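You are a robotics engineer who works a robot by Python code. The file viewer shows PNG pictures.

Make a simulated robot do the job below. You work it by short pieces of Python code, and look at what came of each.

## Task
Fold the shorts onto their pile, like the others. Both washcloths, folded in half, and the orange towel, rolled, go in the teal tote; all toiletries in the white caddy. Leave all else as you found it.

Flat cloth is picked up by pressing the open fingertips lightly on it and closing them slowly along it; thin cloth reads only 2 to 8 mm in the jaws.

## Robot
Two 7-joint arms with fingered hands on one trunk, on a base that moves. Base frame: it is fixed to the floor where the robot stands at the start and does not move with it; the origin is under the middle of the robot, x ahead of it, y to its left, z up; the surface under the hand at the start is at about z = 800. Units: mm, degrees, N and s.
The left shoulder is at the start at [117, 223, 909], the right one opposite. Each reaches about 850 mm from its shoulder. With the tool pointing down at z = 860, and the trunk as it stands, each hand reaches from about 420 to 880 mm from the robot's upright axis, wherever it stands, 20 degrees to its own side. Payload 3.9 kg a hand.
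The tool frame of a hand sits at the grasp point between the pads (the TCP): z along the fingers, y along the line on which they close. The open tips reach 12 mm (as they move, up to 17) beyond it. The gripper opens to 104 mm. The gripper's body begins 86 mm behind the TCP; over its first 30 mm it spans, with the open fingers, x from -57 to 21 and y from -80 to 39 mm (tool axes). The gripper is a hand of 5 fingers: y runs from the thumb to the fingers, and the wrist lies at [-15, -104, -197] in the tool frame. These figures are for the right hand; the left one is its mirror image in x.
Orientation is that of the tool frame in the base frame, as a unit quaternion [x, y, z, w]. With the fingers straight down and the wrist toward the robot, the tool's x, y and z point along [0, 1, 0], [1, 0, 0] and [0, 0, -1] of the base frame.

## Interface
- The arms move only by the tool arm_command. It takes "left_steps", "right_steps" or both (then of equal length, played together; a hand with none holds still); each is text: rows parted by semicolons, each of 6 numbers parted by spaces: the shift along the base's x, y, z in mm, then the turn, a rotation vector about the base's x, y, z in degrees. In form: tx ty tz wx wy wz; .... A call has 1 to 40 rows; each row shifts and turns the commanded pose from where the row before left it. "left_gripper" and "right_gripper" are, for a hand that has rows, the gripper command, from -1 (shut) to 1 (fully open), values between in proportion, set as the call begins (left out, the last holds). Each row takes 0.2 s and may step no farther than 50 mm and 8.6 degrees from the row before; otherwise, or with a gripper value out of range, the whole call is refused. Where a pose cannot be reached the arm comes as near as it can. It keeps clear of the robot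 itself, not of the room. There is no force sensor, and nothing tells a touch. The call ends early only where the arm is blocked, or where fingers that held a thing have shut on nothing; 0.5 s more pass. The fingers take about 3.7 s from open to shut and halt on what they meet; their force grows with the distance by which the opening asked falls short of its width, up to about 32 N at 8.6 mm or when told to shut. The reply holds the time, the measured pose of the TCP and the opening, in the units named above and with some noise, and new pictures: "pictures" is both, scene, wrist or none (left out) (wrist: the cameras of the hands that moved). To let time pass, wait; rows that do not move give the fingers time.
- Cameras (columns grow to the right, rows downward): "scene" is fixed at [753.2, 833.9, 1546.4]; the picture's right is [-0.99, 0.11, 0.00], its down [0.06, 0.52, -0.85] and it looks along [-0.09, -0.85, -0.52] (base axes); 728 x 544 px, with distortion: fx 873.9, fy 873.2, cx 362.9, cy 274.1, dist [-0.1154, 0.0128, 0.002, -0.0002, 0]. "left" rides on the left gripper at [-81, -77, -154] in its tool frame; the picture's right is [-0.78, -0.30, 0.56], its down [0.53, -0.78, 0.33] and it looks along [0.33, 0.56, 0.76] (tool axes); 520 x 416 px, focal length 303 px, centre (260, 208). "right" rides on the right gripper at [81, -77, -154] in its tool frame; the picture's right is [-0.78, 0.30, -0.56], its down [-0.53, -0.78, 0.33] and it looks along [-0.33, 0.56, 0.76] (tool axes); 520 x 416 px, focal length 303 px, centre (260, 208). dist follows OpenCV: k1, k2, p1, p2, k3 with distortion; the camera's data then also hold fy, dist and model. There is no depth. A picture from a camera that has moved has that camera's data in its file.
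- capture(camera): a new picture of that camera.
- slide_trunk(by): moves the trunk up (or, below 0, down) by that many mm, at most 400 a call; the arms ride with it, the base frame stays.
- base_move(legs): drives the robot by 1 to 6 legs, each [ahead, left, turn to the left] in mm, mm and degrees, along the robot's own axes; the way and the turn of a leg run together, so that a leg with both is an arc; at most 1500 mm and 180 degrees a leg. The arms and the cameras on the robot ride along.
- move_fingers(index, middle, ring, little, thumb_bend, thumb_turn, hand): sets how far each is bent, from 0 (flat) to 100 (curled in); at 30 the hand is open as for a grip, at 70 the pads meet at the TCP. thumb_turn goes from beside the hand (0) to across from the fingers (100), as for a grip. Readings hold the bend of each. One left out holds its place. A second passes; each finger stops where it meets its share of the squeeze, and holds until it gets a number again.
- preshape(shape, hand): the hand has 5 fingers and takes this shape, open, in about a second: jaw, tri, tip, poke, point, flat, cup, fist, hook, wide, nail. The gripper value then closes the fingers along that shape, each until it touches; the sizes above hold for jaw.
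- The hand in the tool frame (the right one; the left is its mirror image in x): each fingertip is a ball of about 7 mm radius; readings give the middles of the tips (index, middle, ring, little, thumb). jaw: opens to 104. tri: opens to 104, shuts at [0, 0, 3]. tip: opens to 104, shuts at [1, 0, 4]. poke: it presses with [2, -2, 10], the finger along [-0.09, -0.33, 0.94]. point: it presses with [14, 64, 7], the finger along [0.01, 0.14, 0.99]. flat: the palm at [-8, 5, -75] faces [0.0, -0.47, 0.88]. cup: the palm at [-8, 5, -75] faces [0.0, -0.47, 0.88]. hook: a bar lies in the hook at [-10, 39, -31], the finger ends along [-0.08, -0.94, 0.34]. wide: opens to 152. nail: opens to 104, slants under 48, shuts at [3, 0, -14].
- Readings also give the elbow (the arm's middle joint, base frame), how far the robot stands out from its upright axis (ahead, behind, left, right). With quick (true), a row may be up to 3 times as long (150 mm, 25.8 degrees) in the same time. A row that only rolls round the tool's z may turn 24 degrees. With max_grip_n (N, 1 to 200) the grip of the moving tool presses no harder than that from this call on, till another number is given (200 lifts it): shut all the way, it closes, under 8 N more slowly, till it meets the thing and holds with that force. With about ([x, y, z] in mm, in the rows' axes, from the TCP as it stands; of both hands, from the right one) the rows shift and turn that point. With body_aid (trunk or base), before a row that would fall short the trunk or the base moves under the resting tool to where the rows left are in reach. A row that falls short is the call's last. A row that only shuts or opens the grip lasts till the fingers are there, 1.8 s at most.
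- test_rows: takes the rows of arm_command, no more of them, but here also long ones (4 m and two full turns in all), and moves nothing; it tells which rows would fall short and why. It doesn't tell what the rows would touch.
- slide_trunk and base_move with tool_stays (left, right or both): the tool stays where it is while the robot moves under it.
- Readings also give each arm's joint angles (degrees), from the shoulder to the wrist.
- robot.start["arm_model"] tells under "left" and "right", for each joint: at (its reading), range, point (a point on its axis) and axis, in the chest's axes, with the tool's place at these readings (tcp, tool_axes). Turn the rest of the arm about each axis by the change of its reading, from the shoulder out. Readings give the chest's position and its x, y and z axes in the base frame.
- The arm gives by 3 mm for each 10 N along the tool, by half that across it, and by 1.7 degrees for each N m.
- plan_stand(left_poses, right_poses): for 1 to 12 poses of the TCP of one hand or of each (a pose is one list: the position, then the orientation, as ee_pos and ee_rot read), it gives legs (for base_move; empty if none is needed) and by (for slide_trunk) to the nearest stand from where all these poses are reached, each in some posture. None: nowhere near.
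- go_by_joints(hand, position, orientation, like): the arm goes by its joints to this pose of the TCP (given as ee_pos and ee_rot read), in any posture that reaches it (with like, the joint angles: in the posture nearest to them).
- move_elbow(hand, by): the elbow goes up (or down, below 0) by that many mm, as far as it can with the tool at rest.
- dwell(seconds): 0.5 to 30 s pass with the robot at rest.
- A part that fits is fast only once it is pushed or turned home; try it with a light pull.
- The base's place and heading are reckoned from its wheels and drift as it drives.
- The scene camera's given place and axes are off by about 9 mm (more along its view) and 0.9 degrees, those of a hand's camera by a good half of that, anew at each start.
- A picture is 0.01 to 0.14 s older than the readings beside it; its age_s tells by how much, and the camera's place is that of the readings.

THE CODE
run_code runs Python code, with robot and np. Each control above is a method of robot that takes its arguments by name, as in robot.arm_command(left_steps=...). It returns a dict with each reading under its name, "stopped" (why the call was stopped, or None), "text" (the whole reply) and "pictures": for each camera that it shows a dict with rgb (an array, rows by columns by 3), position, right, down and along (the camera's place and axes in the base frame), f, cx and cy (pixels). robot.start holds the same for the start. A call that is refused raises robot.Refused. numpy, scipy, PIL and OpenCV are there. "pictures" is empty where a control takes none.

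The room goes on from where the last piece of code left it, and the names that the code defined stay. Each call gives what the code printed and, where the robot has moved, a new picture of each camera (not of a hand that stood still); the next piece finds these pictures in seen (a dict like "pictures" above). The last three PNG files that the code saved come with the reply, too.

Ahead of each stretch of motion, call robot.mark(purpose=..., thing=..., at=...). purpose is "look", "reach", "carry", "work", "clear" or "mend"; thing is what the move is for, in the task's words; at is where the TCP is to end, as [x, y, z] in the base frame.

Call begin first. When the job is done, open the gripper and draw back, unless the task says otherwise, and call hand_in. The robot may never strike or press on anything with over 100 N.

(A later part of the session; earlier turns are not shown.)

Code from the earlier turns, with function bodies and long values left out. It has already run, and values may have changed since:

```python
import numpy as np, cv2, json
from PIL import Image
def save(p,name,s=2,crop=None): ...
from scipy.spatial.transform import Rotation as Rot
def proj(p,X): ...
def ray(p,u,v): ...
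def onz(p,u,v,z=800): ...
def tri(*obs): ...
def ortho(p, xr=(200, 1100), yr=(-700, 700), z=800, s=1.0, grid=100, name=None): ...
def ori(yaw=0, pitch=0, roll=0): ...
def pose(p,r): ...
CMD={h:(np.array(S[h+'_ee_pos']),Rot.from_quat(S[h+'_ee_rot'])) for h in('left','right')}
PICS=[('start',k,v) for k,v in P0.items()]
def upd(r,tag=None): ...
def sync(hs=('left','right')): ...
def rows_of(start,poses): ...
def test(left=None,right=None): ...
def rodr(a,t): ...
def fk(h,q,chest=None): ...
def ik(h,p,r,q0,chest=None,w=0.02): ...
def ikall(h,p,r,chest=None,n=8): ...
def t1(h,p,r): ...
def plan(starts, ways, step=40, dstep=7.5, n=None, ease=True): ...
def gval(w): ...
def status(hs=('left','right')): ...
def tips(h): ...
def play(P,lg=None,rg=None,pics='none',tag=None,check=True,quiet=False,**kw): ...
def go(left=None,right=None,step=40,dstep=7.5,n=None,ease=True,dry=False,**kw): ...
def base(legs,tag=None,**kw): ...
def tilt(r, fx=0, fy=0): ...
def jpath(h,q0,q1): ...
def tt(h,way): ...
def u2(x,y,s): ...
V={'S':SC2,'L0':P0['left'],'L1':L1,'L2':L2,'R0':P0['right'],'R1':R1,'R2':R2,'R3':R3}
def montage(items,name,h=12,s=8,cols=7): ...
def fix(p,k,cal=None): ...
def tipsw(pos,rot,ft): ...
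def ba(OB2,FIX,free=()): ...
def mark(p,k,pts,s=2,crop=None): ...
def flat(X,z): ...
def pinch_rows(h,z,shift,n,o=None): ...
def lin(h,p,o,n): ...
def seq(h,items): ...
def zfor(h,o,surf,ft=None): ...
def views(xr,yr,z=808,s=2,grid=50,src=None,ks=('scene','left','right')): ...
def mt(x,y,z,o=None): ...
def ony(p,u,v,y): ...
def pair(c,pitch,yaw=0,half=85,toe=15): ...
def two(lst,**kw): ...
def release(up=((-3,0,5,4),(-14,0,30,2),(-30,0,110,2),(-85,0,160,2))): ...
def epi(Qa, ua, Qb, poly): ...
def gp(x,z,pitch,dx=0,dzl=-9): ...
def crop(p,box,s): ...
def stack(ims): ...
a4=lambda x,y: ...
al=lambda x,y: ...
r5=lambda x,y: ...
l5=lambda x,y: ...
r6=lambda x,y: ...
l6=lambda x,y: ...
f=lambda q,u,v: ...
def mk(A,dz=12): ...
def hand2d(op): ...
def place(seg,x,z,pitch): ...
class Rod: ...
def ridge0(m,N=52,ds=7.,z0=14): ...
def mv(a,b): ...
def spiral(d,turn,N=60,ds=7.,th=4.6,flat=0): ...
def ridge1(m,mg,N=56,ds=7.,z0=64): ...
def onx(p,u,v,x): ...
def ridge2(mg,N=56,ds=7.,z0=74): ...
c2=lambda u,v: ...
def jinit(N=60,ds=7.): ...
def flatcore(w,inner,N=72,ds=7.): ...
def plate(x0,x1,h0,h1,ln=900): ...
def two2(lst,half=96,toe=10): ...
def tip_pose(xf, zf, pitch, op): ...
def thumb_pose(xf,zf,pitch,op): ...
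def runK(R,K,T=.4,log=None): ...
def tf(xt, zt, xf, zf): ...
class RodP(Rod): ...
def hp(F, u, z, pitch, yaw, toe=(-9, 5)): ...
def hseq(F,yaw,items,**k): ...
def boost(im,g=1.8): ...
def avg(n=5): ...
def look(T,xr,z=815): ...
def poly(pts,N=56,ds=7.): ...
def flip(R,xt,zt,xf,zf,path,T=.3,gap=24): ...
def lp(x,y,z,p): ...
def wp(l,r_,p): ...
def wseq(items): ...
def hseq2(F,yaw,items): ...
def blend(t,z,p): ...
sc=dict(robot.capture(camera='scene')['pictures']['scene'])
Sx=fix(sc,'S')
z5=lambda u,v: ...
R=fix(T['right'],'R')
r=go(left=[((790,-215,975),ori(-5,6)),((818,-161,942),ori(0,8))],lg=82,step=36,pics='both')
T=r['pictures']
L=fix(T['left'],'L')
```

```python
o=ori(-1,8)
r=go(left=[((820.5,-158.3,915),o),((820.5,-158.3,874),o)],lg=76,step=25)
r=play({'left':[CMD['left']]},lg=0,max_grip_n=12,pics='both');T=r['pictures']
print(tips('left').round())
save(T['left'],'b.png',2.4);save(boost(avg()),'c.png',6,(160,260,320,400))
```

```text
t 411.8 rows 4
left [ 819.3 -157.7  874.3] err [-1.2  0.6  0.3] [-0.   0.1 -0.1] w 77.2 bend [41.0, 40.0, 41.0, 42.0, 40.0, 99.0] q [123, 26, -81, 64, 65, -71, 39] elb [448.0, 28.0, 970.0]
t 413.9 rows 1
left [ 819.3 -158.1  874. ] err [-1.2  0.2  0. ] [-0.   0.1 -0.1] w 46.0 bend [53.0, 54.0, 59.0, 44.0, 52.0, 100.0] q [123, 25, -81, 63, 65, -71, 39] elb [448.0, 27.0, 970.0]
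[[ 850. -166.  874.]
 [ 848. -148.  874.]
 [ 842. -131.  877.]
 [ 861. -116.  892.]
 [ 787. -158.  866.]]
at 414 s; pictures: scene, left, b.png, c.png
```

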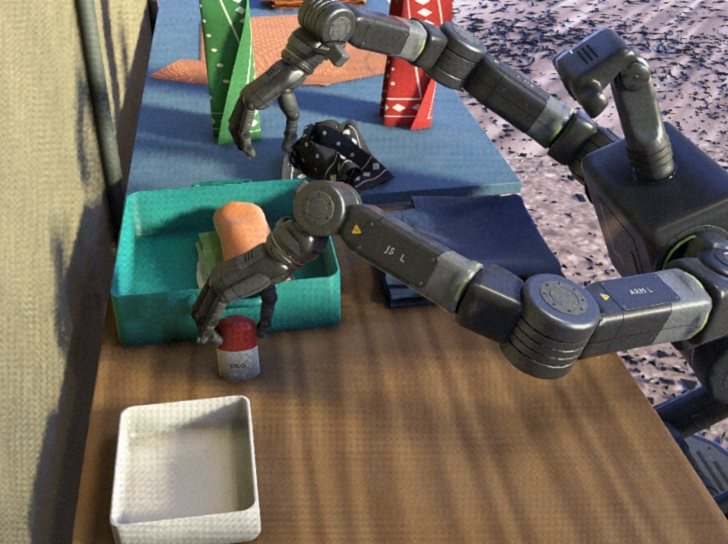

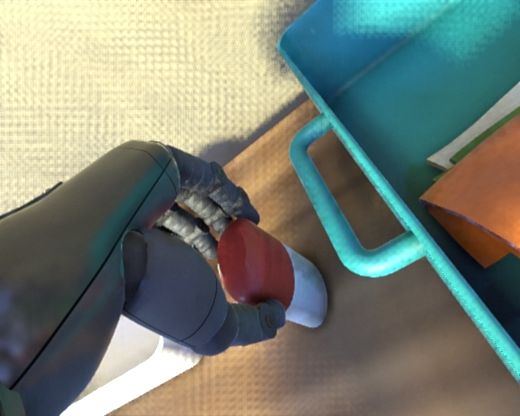

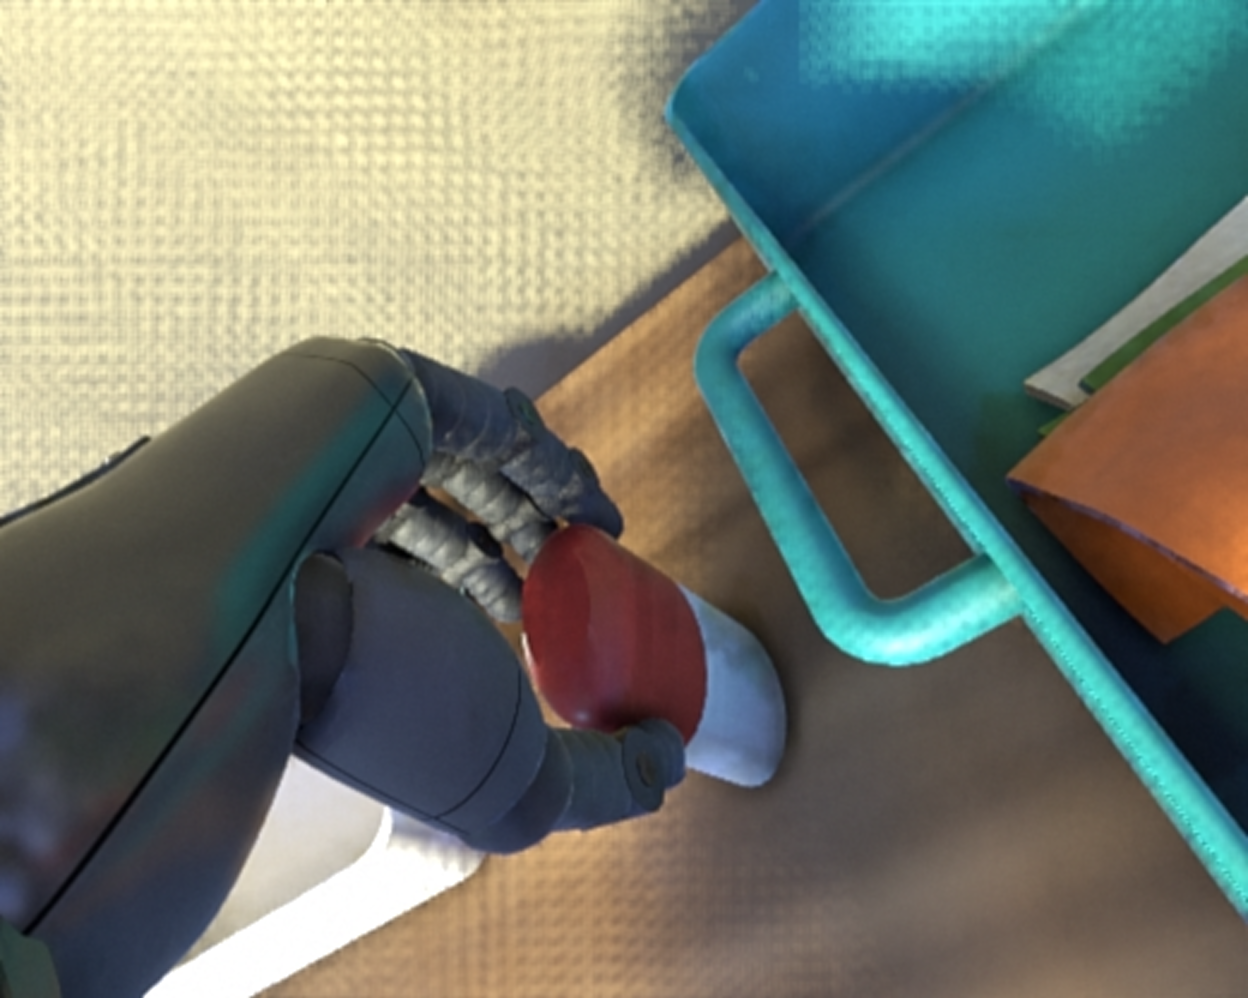

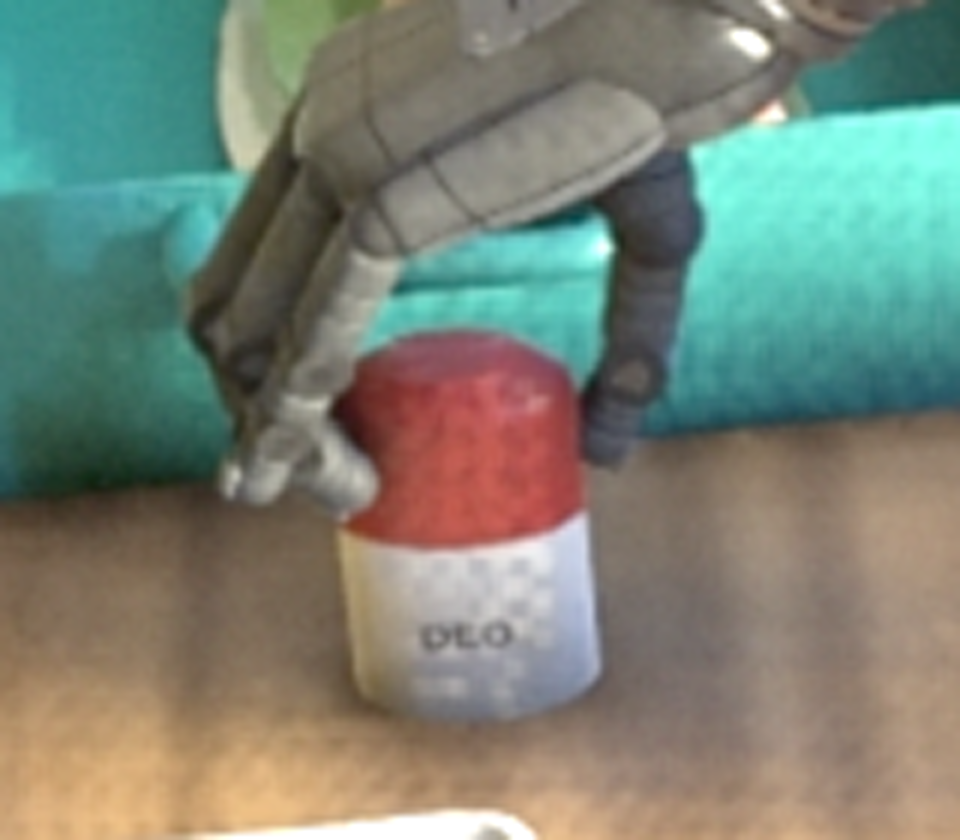

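```python
robot.mark(purpose='carry',thing='deodorant (toiletries)',at=[853,-20,877])
o2=ori(0,8)
P=go(left=[((820.5,-158.3,905),o),((826,-135,946),o),((842,-70,954),o2),((853,-24,946),o2),((854,-20,915),o2)],step=30,dry=True)
P['left']+= [(np.array([854,-20,z]),o2) for z in(897,885,879,876.8)]
r=play(P,pics='both');T=r['pictures']
save(T['left'],'b.png',2.4);save(boost(avg()),'c.png',6,(100,290,300,480))
```

```text
every row is in reach
left fingertips at the last pose, as now bent (base frame): [[884.0, -25.0, 916.0], [882.0, -8.0, 915.0], [876.0, 8.0, 919.0], [894.0, 24.0, 933.0], [821.0, -20.0, 908.0]]
t 416.8 rows 13
left [853.7 -18.8 878.6] err [-0.3  1.2  1.8] [ 0.2 -0.1  0. ] w 46.0 bend [53.0, 54.0, 59.0, 44.0, 53.0, 100.0] q [122, 30, -75, 46, 70, -66, 16] elb [437.0, 53.0, 963.0]
at 417 s; pictures: scene, left, b.png, c.png
```

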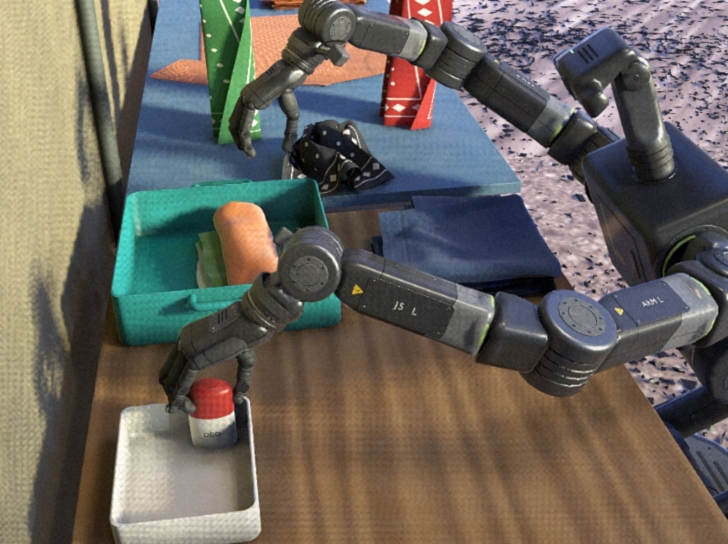

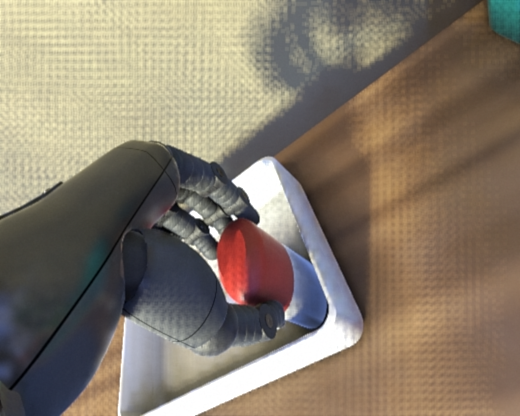

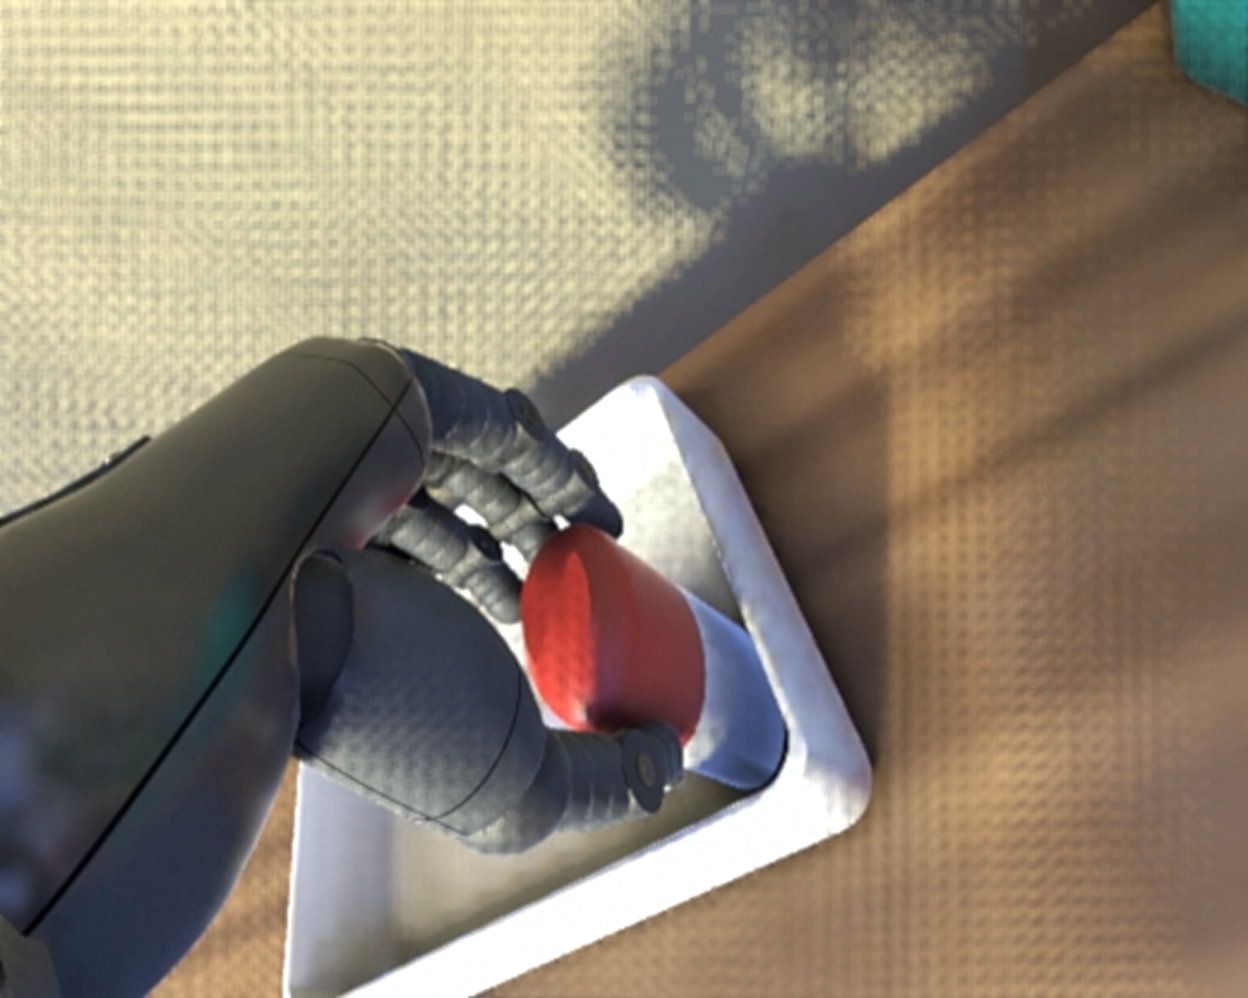

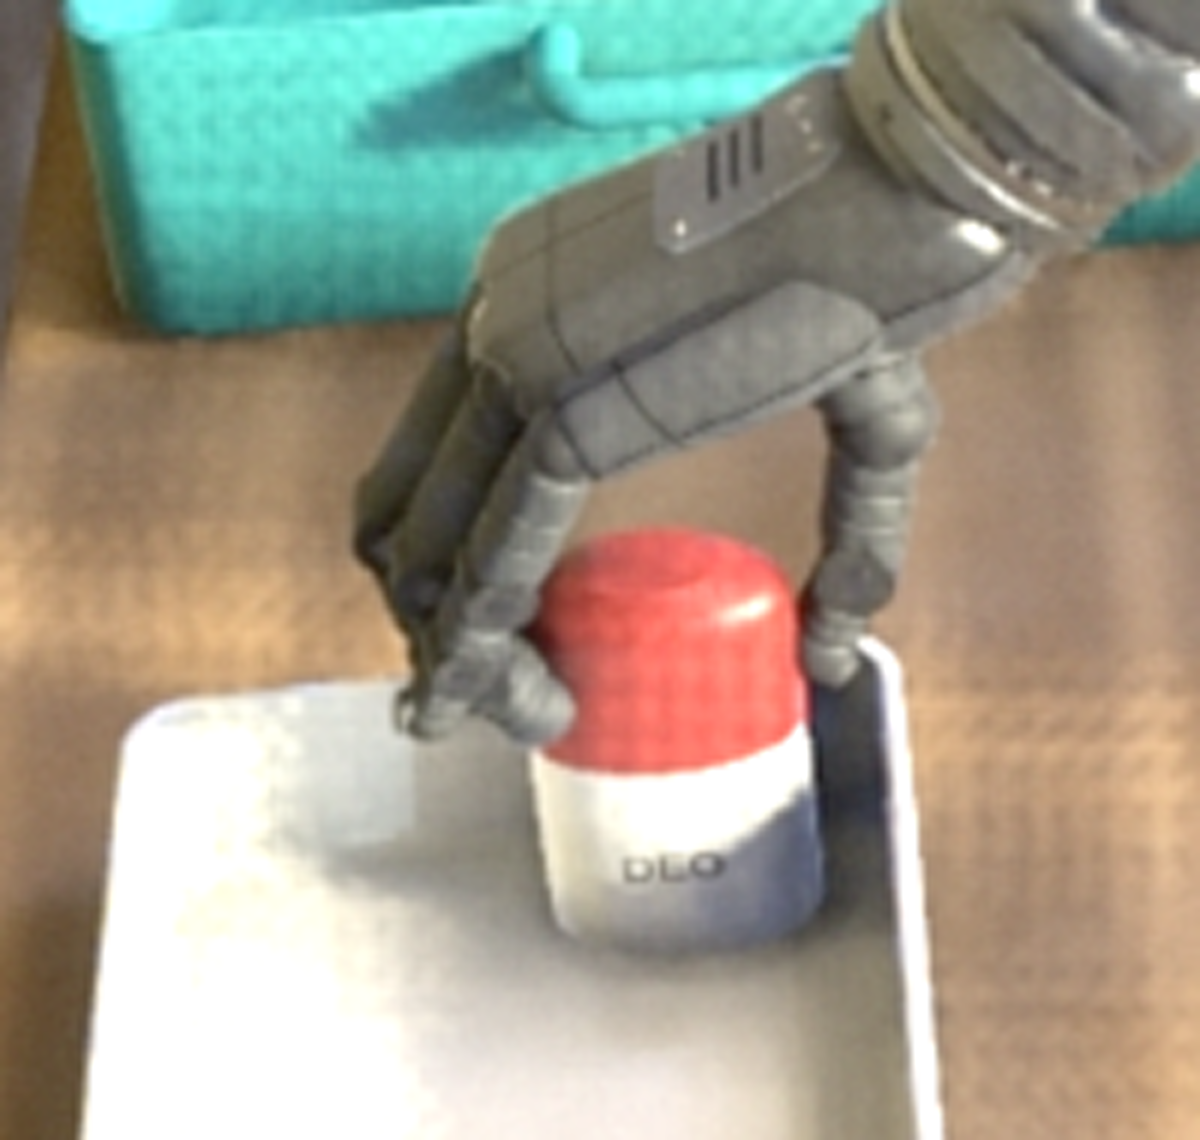

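```python
robot.mark(purpose='clear',thing='deodorant (toiletries)',at=[835,-15,965])
p,o=CMD['left']
r=play({'left':[(p+[0,0,1],o)]*3+[(p+[0,0,8],o),(p+[0,0,30],o),(p+[-5,2,62],o),(p+[-19,5,88],o)]},lg=78,pics='both');T=r['pictures']
save(boost(avg()),'c.png',5,(560,280,728,544))
for x in(880,900,920,940,960):
    print(x,robot.test_rows(left_steps=rows_of(CMD['left'],[(np.array([x,-80,820.]),ori(0,12))]))['text'].split('left fingertips')[0][:420])
print(robot.start['text'][:200]); print({k:robot.start[k] for k in robot.start if k.startswith(('stands','chest','trunk'))})
```

```text
t 418.6 rows 7
left [834.6 -13.9 964.6] err [-0.4  1.1 -0.2] [ 0.2 -0.   0.1] w 78.8 bend [40.0, 40.0, 40.0, 41.0, 39.0, 99.0] q [131, 27, -76, 39, 74, -73, 11] elb [431.0, 38.0, 1011.0]
880 every row is in reach

900 every row is in reach

920 every row is in reach

940 left hand would fall short: row 1 (row 1: joint 4 at its end (1 is at the shoulder); short by 59.0 mm and 1.0 degrees; no clear posture reaches the last pose from here; it does with the base 100.0 mm ahead and 0.0 to the left; it does with the tool turned by [0.0, -30.0, 0.0] degrees about the base axes; with body_aid the robot looks for a place from which the rows are in reach)

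960 left hand would fall short: row 1 (row 1: joint 4 at its end (1 is at the shoulder); short by 104.0 mm and 2.0 degrees; no clear posture reaches the last pose from here; it does with the base 100.0 mm ahead and 0.0 to the left; with body_aid the robot looks for a place from which the rows are in reach)

time_s: 0.0
left_ee_pos: [574.3, 104.3, 959.7]
left_ee_rot: [0.706, 0.708, -0.001, -0.001]
left_width: 103.6
left_shape: jaw
left_bend: [30.0, 30.0, 30.0, 30.0, 30.0, 97.0]
left_fingertips: [[-5.7, 57
{'trunk travel left (down, up)': [-59.0, 332.0], 'stands out': [650.0, 460.0, 450.0, 550.0], 'chest position': [82.1, -0.6, 923.0], 'chest axes': [[0.9247, 0.0003, -0.3807], [0.0, 1.0, 0.0006], [0.3807, -0.0006, 0.9247]]}
at 419 s; pictures: scene, left, c.png
```

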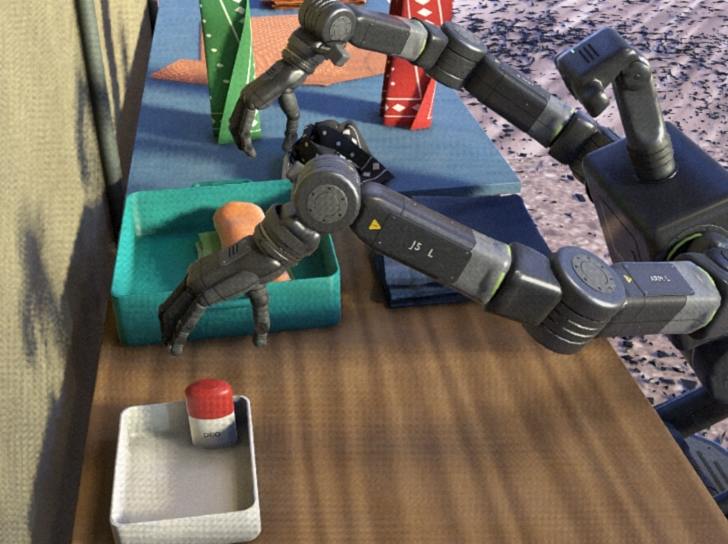

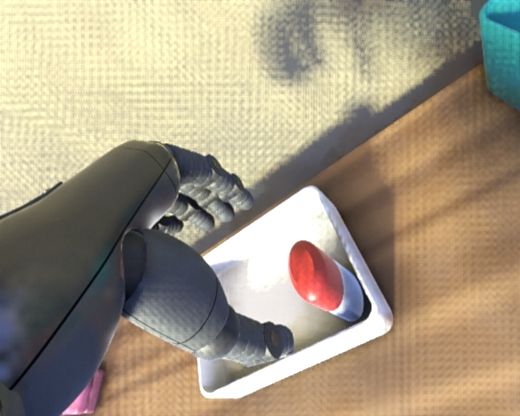

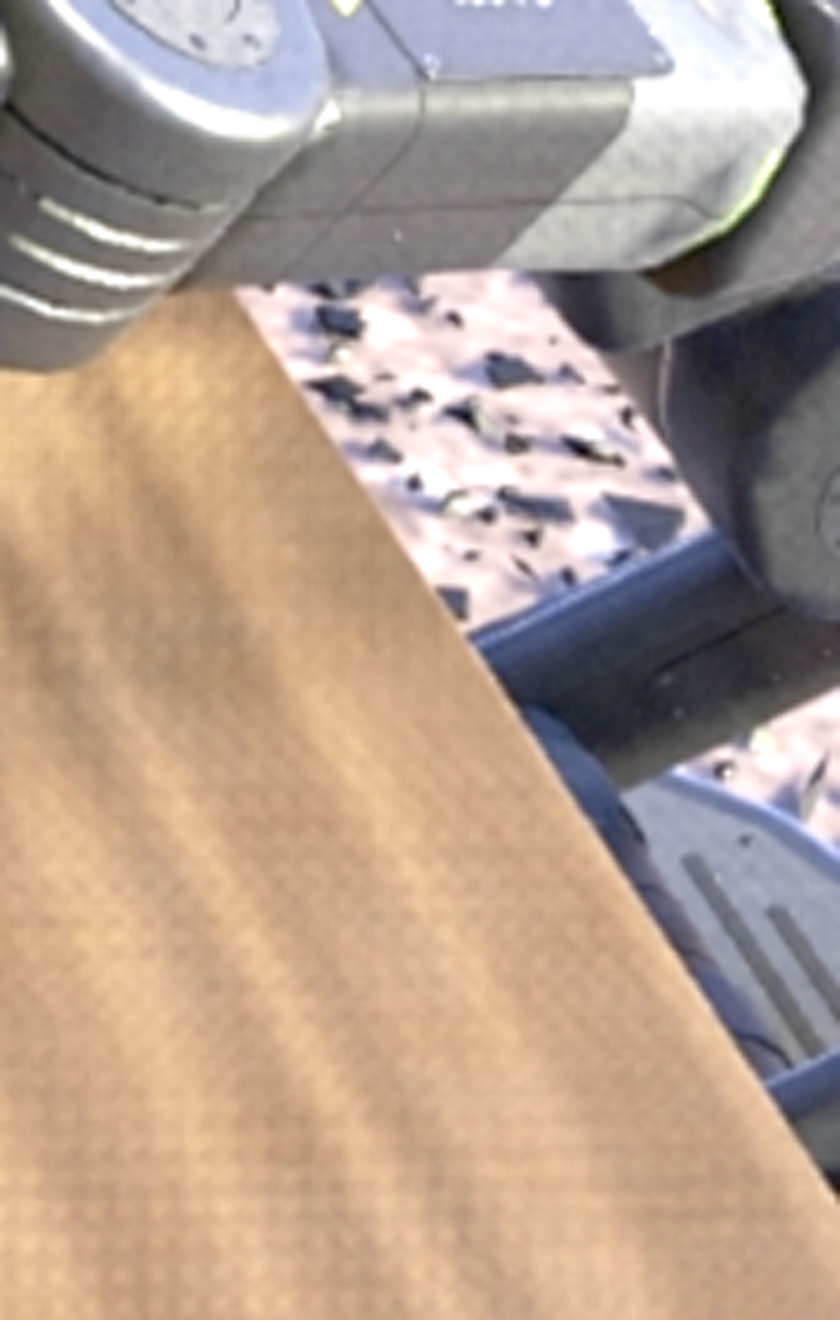

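```python
L=fix(T['left'],'L')
for uv,z in[((99,370),831),((104,376),800),((94,413),800),((64,412),831)]: print(uv,onz(L,*uv,z).round())
robot.mark(purpose='reach',thing='soap box (toiletries)',at=[920,436,820])
r=base([[-3,570,0]])
T={k:robot.capture(camera=k)['pictures'][k] for k in ('left','right','scene')}
L,R=fix(T['left'],'L'),fix(T['right'],'R')
ortho(L,(560,1040),(250,850),z=815,s=2,grid=50,name='a.png')
ortho(R,(740,1040),(-120,520),z=853,s=2,grid=25,name='b.png')
```

```text
(99, 370) [908. 378. 831.]
(104, 376) [914. 416. 800.]
(94, 413) [866. 432. 800.]
(64, 412) [876. 463. 831.]
base None [32.7, 223.6, -0.5] 422.2
left [838.2 521.3 965. ] err [0. 0. 0.] [0. 0. 0.] w 78.8 bend [40.0, 40.0, 40.0, 40.0, 39.0, 99.0] q [131, 27, -76, 39, 74, -73, 11] elb [435.0, 576.0, 1012.0]
right [748.7  42.1 990.6] err [0. 0. 0.] [0. 0. 0.] w 44.8 bend [53.0, 53.0, 53.0, 53.0, 51.0, 100.0] q [146, 28, -98, 60, 98, -74, 20] elb [396.0, -138.0, 1071.0]
at 422 s; pictures: scene, right, left, a.png, b.png
```

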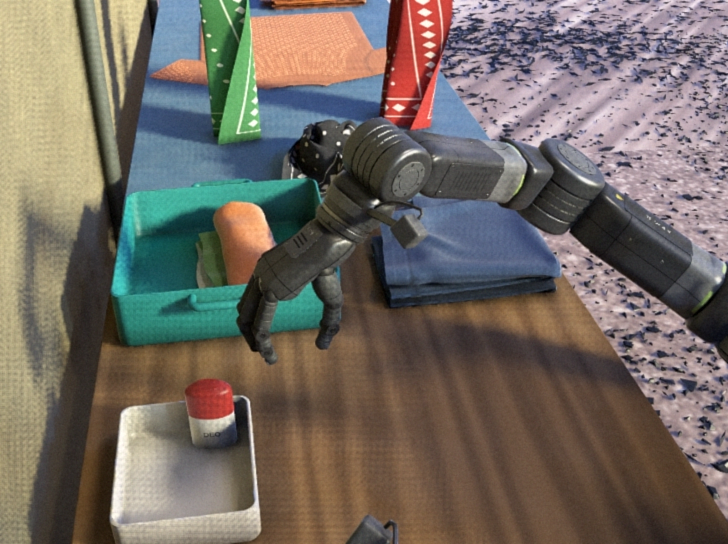

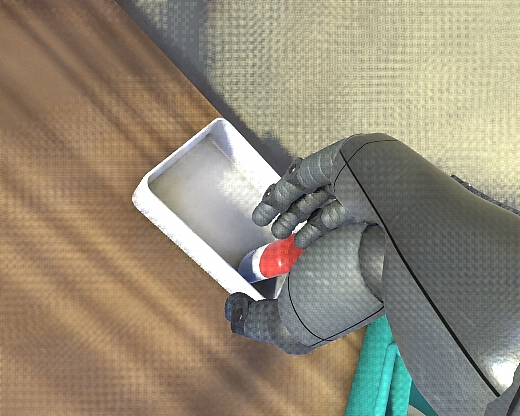

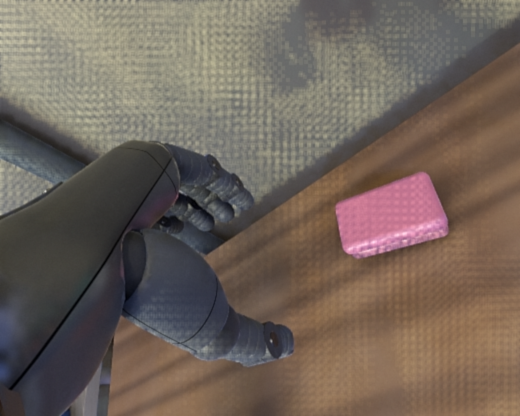

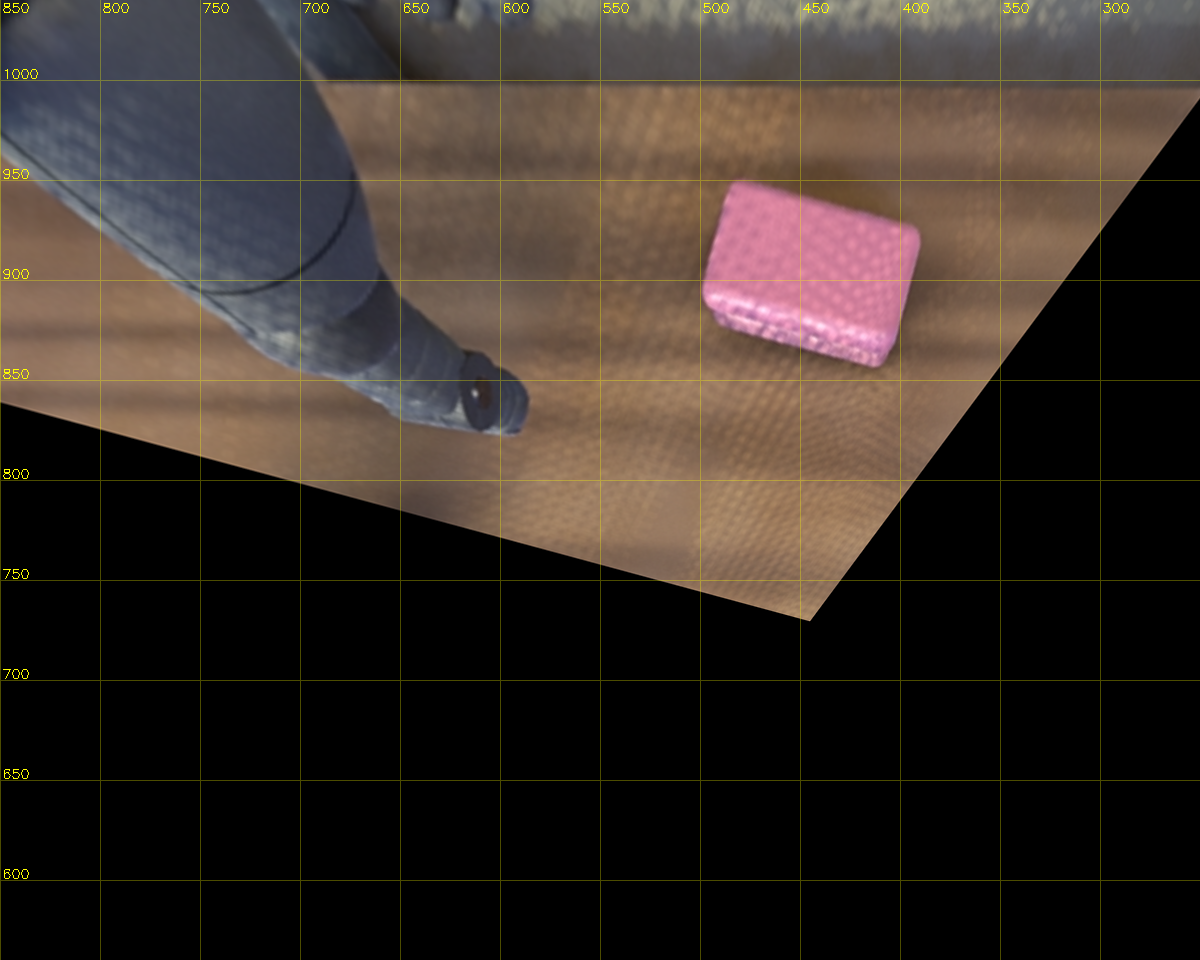

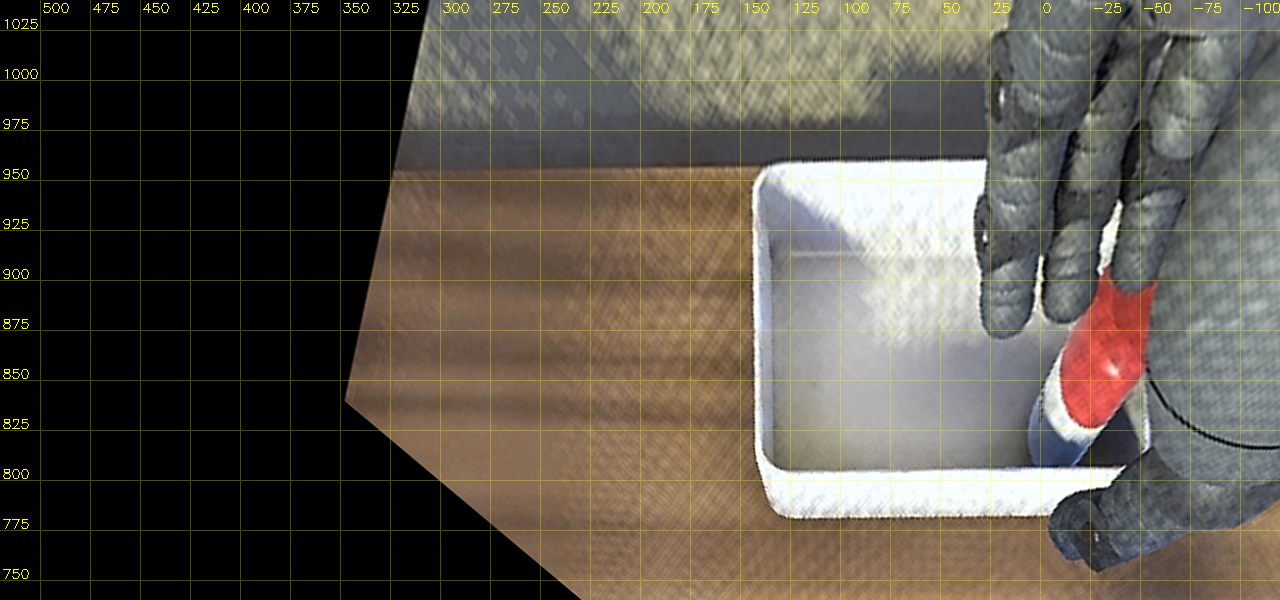

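```python
Image.fromarray(np.hstack([ortho(L,(840,970),(375,515),z=z,s=5,grid=10) for z in(802,828)])).save('a.png')
print(L['position'].round())
save(T['left'],'b.png',6,(320,160,470,270))
```

```text
[ 736.  438. 1104.]
at 422 s; pictures: a.png, b.png
```

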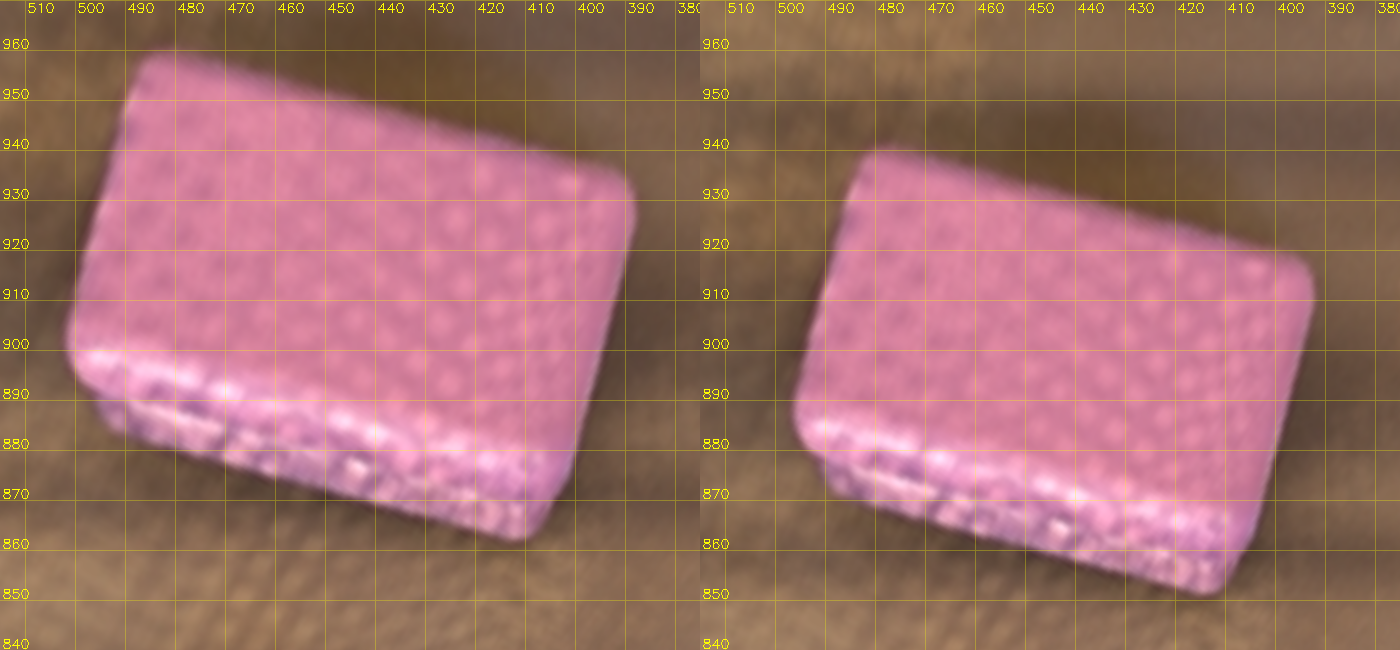

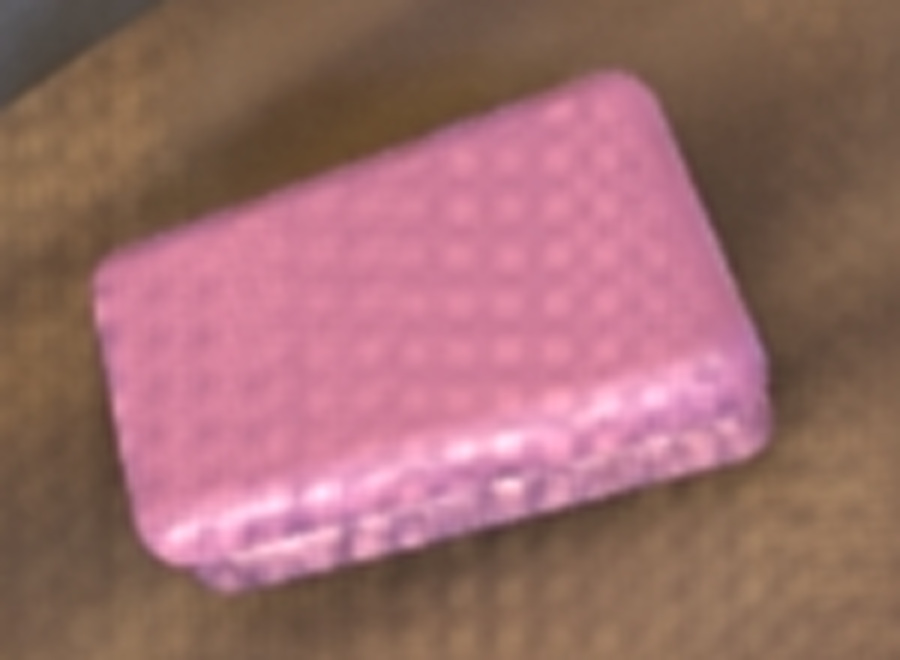

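```python
pool=[(k,v) for k,v in V.items() if k[0]=='L']+[(f'{i}{t}',v) for i,(t,k,v) in enumerate(PICS) if k=='left']
out=[];seenpos=[]
for nm,p in pool:
    hsv=cv2.cvtColor(p['rgb'],cv2.COLOR_RGB2HSV)
    ok=False
    for X in([597,632,850],[738,705,850]):
        uv,z=proj(p,np.array(X,float))
        if z>0 and 10<uv[0]<510 and 10<uv[1]<406: ok=True
    if ok and not any(np.linalg.norm(np.array(p['position'])-q)<5 for q in seenpos):
        seenpos.append(np.array(p['position']));out.append((nm,p))
print(len(out),[(n,np.round(p['position']).tolist()) for n,p in out])
ims=[p['rgb'].copy() for n,p in out[:9]]
for im,(n,p) in zip(ims,out): cv2.putText(im,n,(5,20),0,.7,(255,255,0),2)
while len(ims)%3: ims.append(np.zeros_like(ims[0]))
Image.fromarray(np.vstack([np.hstack(ims[i:i+3]) for i in range(0,len(ims),3)])).save('a.png')
```

```text
10 [('L0', [498.0, 23.0, 1115.0]), ('L1', [745.0, -32.0, 1120.0]), ('58None', [176.0, -364.0, 1031.0]), ('62None', [322.0, 555.0, 982.0]), ('64None', [324.0, 553.0, 973.0]), ('66None', [334.0, 554.0, 1128.0]), ('78None', [400.0, 689.0, 1157.0]), ('80None', [399.0, 819.0, 1235.0]), ('102None', [553.0, 540.0, 1063.0]), ('120None', [295.0, 48.0, 1050.0])]
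at 422 s; pictures: a.png
```

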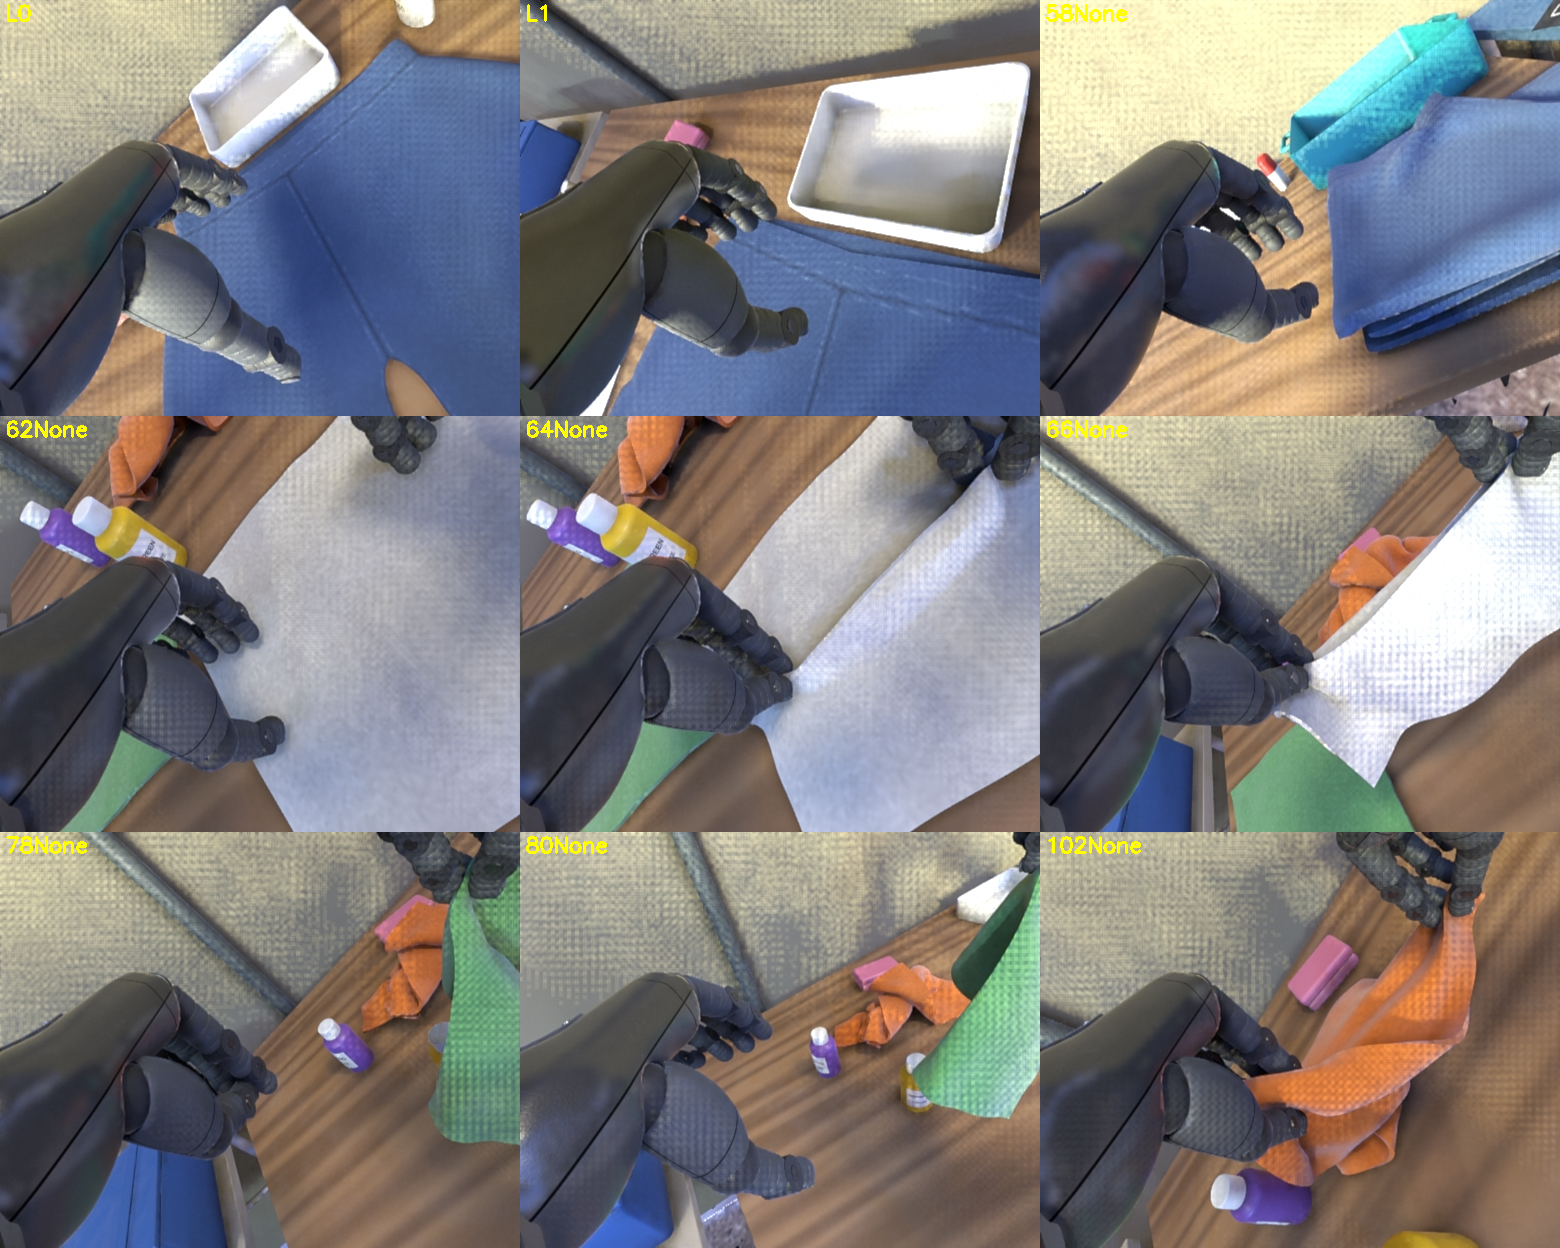

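```python
D=dict(out)
def cr(n,b,s): return cv2.resize(D[n]['rgb'][b[1]:b[3],b[0]:b[2]],None,fx=s,fy=s,interpolation=cv2.INTER_CUBIC)
Image.fromarray(np.vstack([np.hstack([cr('62None',(0,60,200,160),4),cr('102None',(150,316,350,416),4)]),np.hstack([cr('78None',(280,160,480,260),4),cr('80None',(260,185,460,285),4)])])).save('a.png')
for n in('62None','78None','80None','102None'): print(n,np.round(D[n]['position']))
```

```text
62None [322. 555. 982.]
78None [ 400.  689. 1157.]
80None [ 399.  819. 1235.]
102None [ 553.  540. 1063.]
at 422 s; pictures: a.png
```

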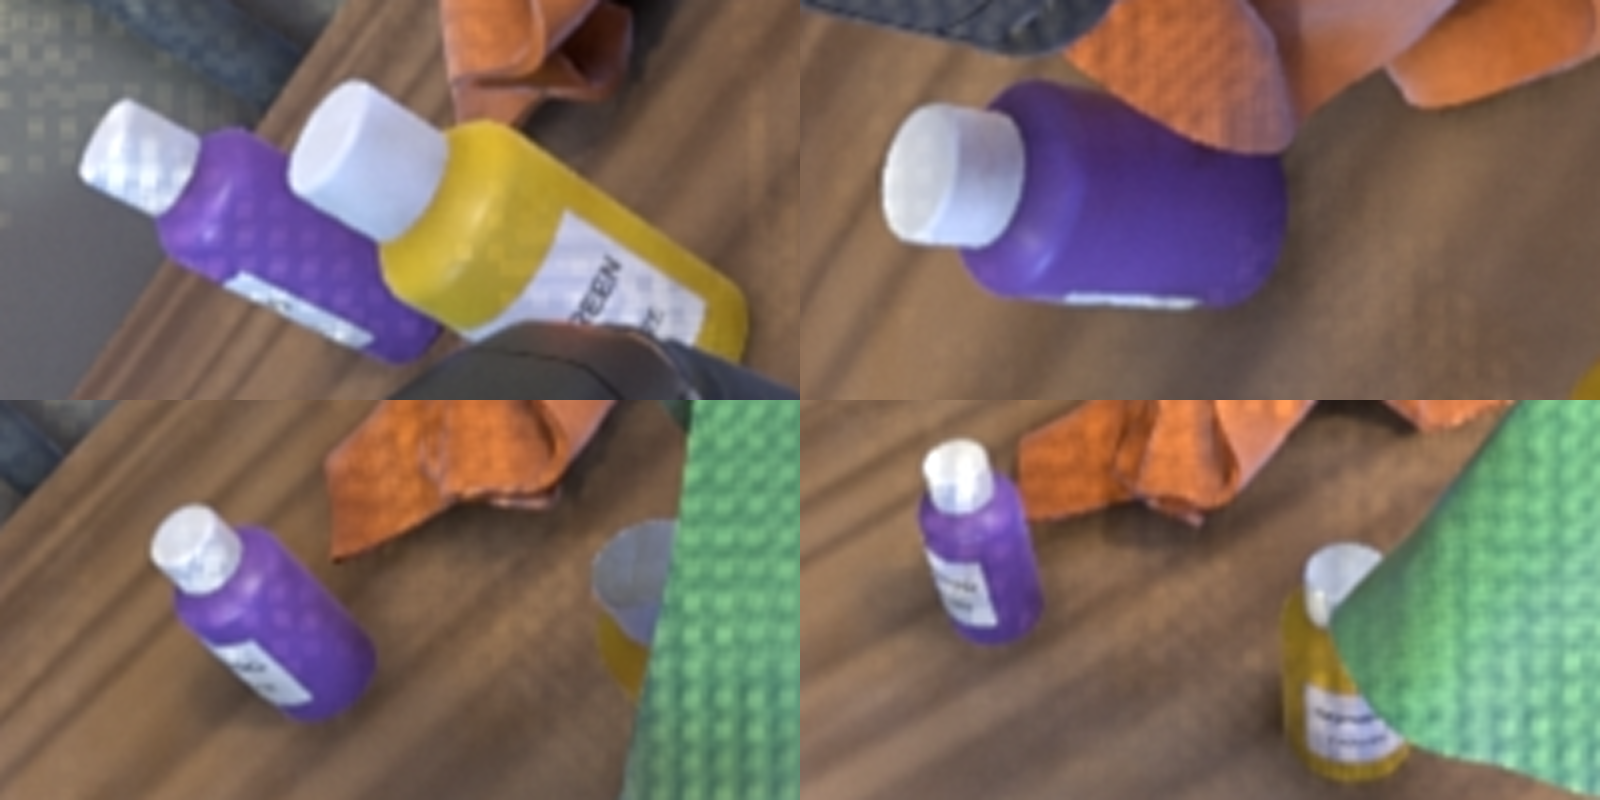

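```python
p=fix(D['102None'],'L')
ortho(p,(560,980),(400,780),z=828,s=2.6,grid=25,name='a.png')
print('purple foot',onz(p,150+(1275-800)/4,316+255/4,800).round())
p2=fix(D['80None'],'L')
print('80: purple foot front',onz(p2,260+(1000-800)/4,185+(645-400)/4,800).round(),'sun foot front',onz(p2,260+(1350-800)/4,185+(782-400)/4,800).round())
os_=ori(-14.5,10);Z=Rot.from_euler('z',-14.5,degrees=True)
g=np.array([900.5,444,819.5])+Z.apply([0,-9,0]);print(g)
print(tt('left',[(g+[0,0,60],os_),(g,os_)]))
```

```text
purple foot [725. 686. 800.]
80: purple foot front [730. 700. 800.] sun foot front [591. 633. 800.]
[898.24657996 435.28667124 819.5       ]
left hand would fall short: row 1 (row 1: the arm is stretched; short by 7.0 mm and 1.0 degrees; another posture of the arm reaches the last pose; with body_aid the robot looks for a place from which
at 422 s; pictures: scene, a.png
```

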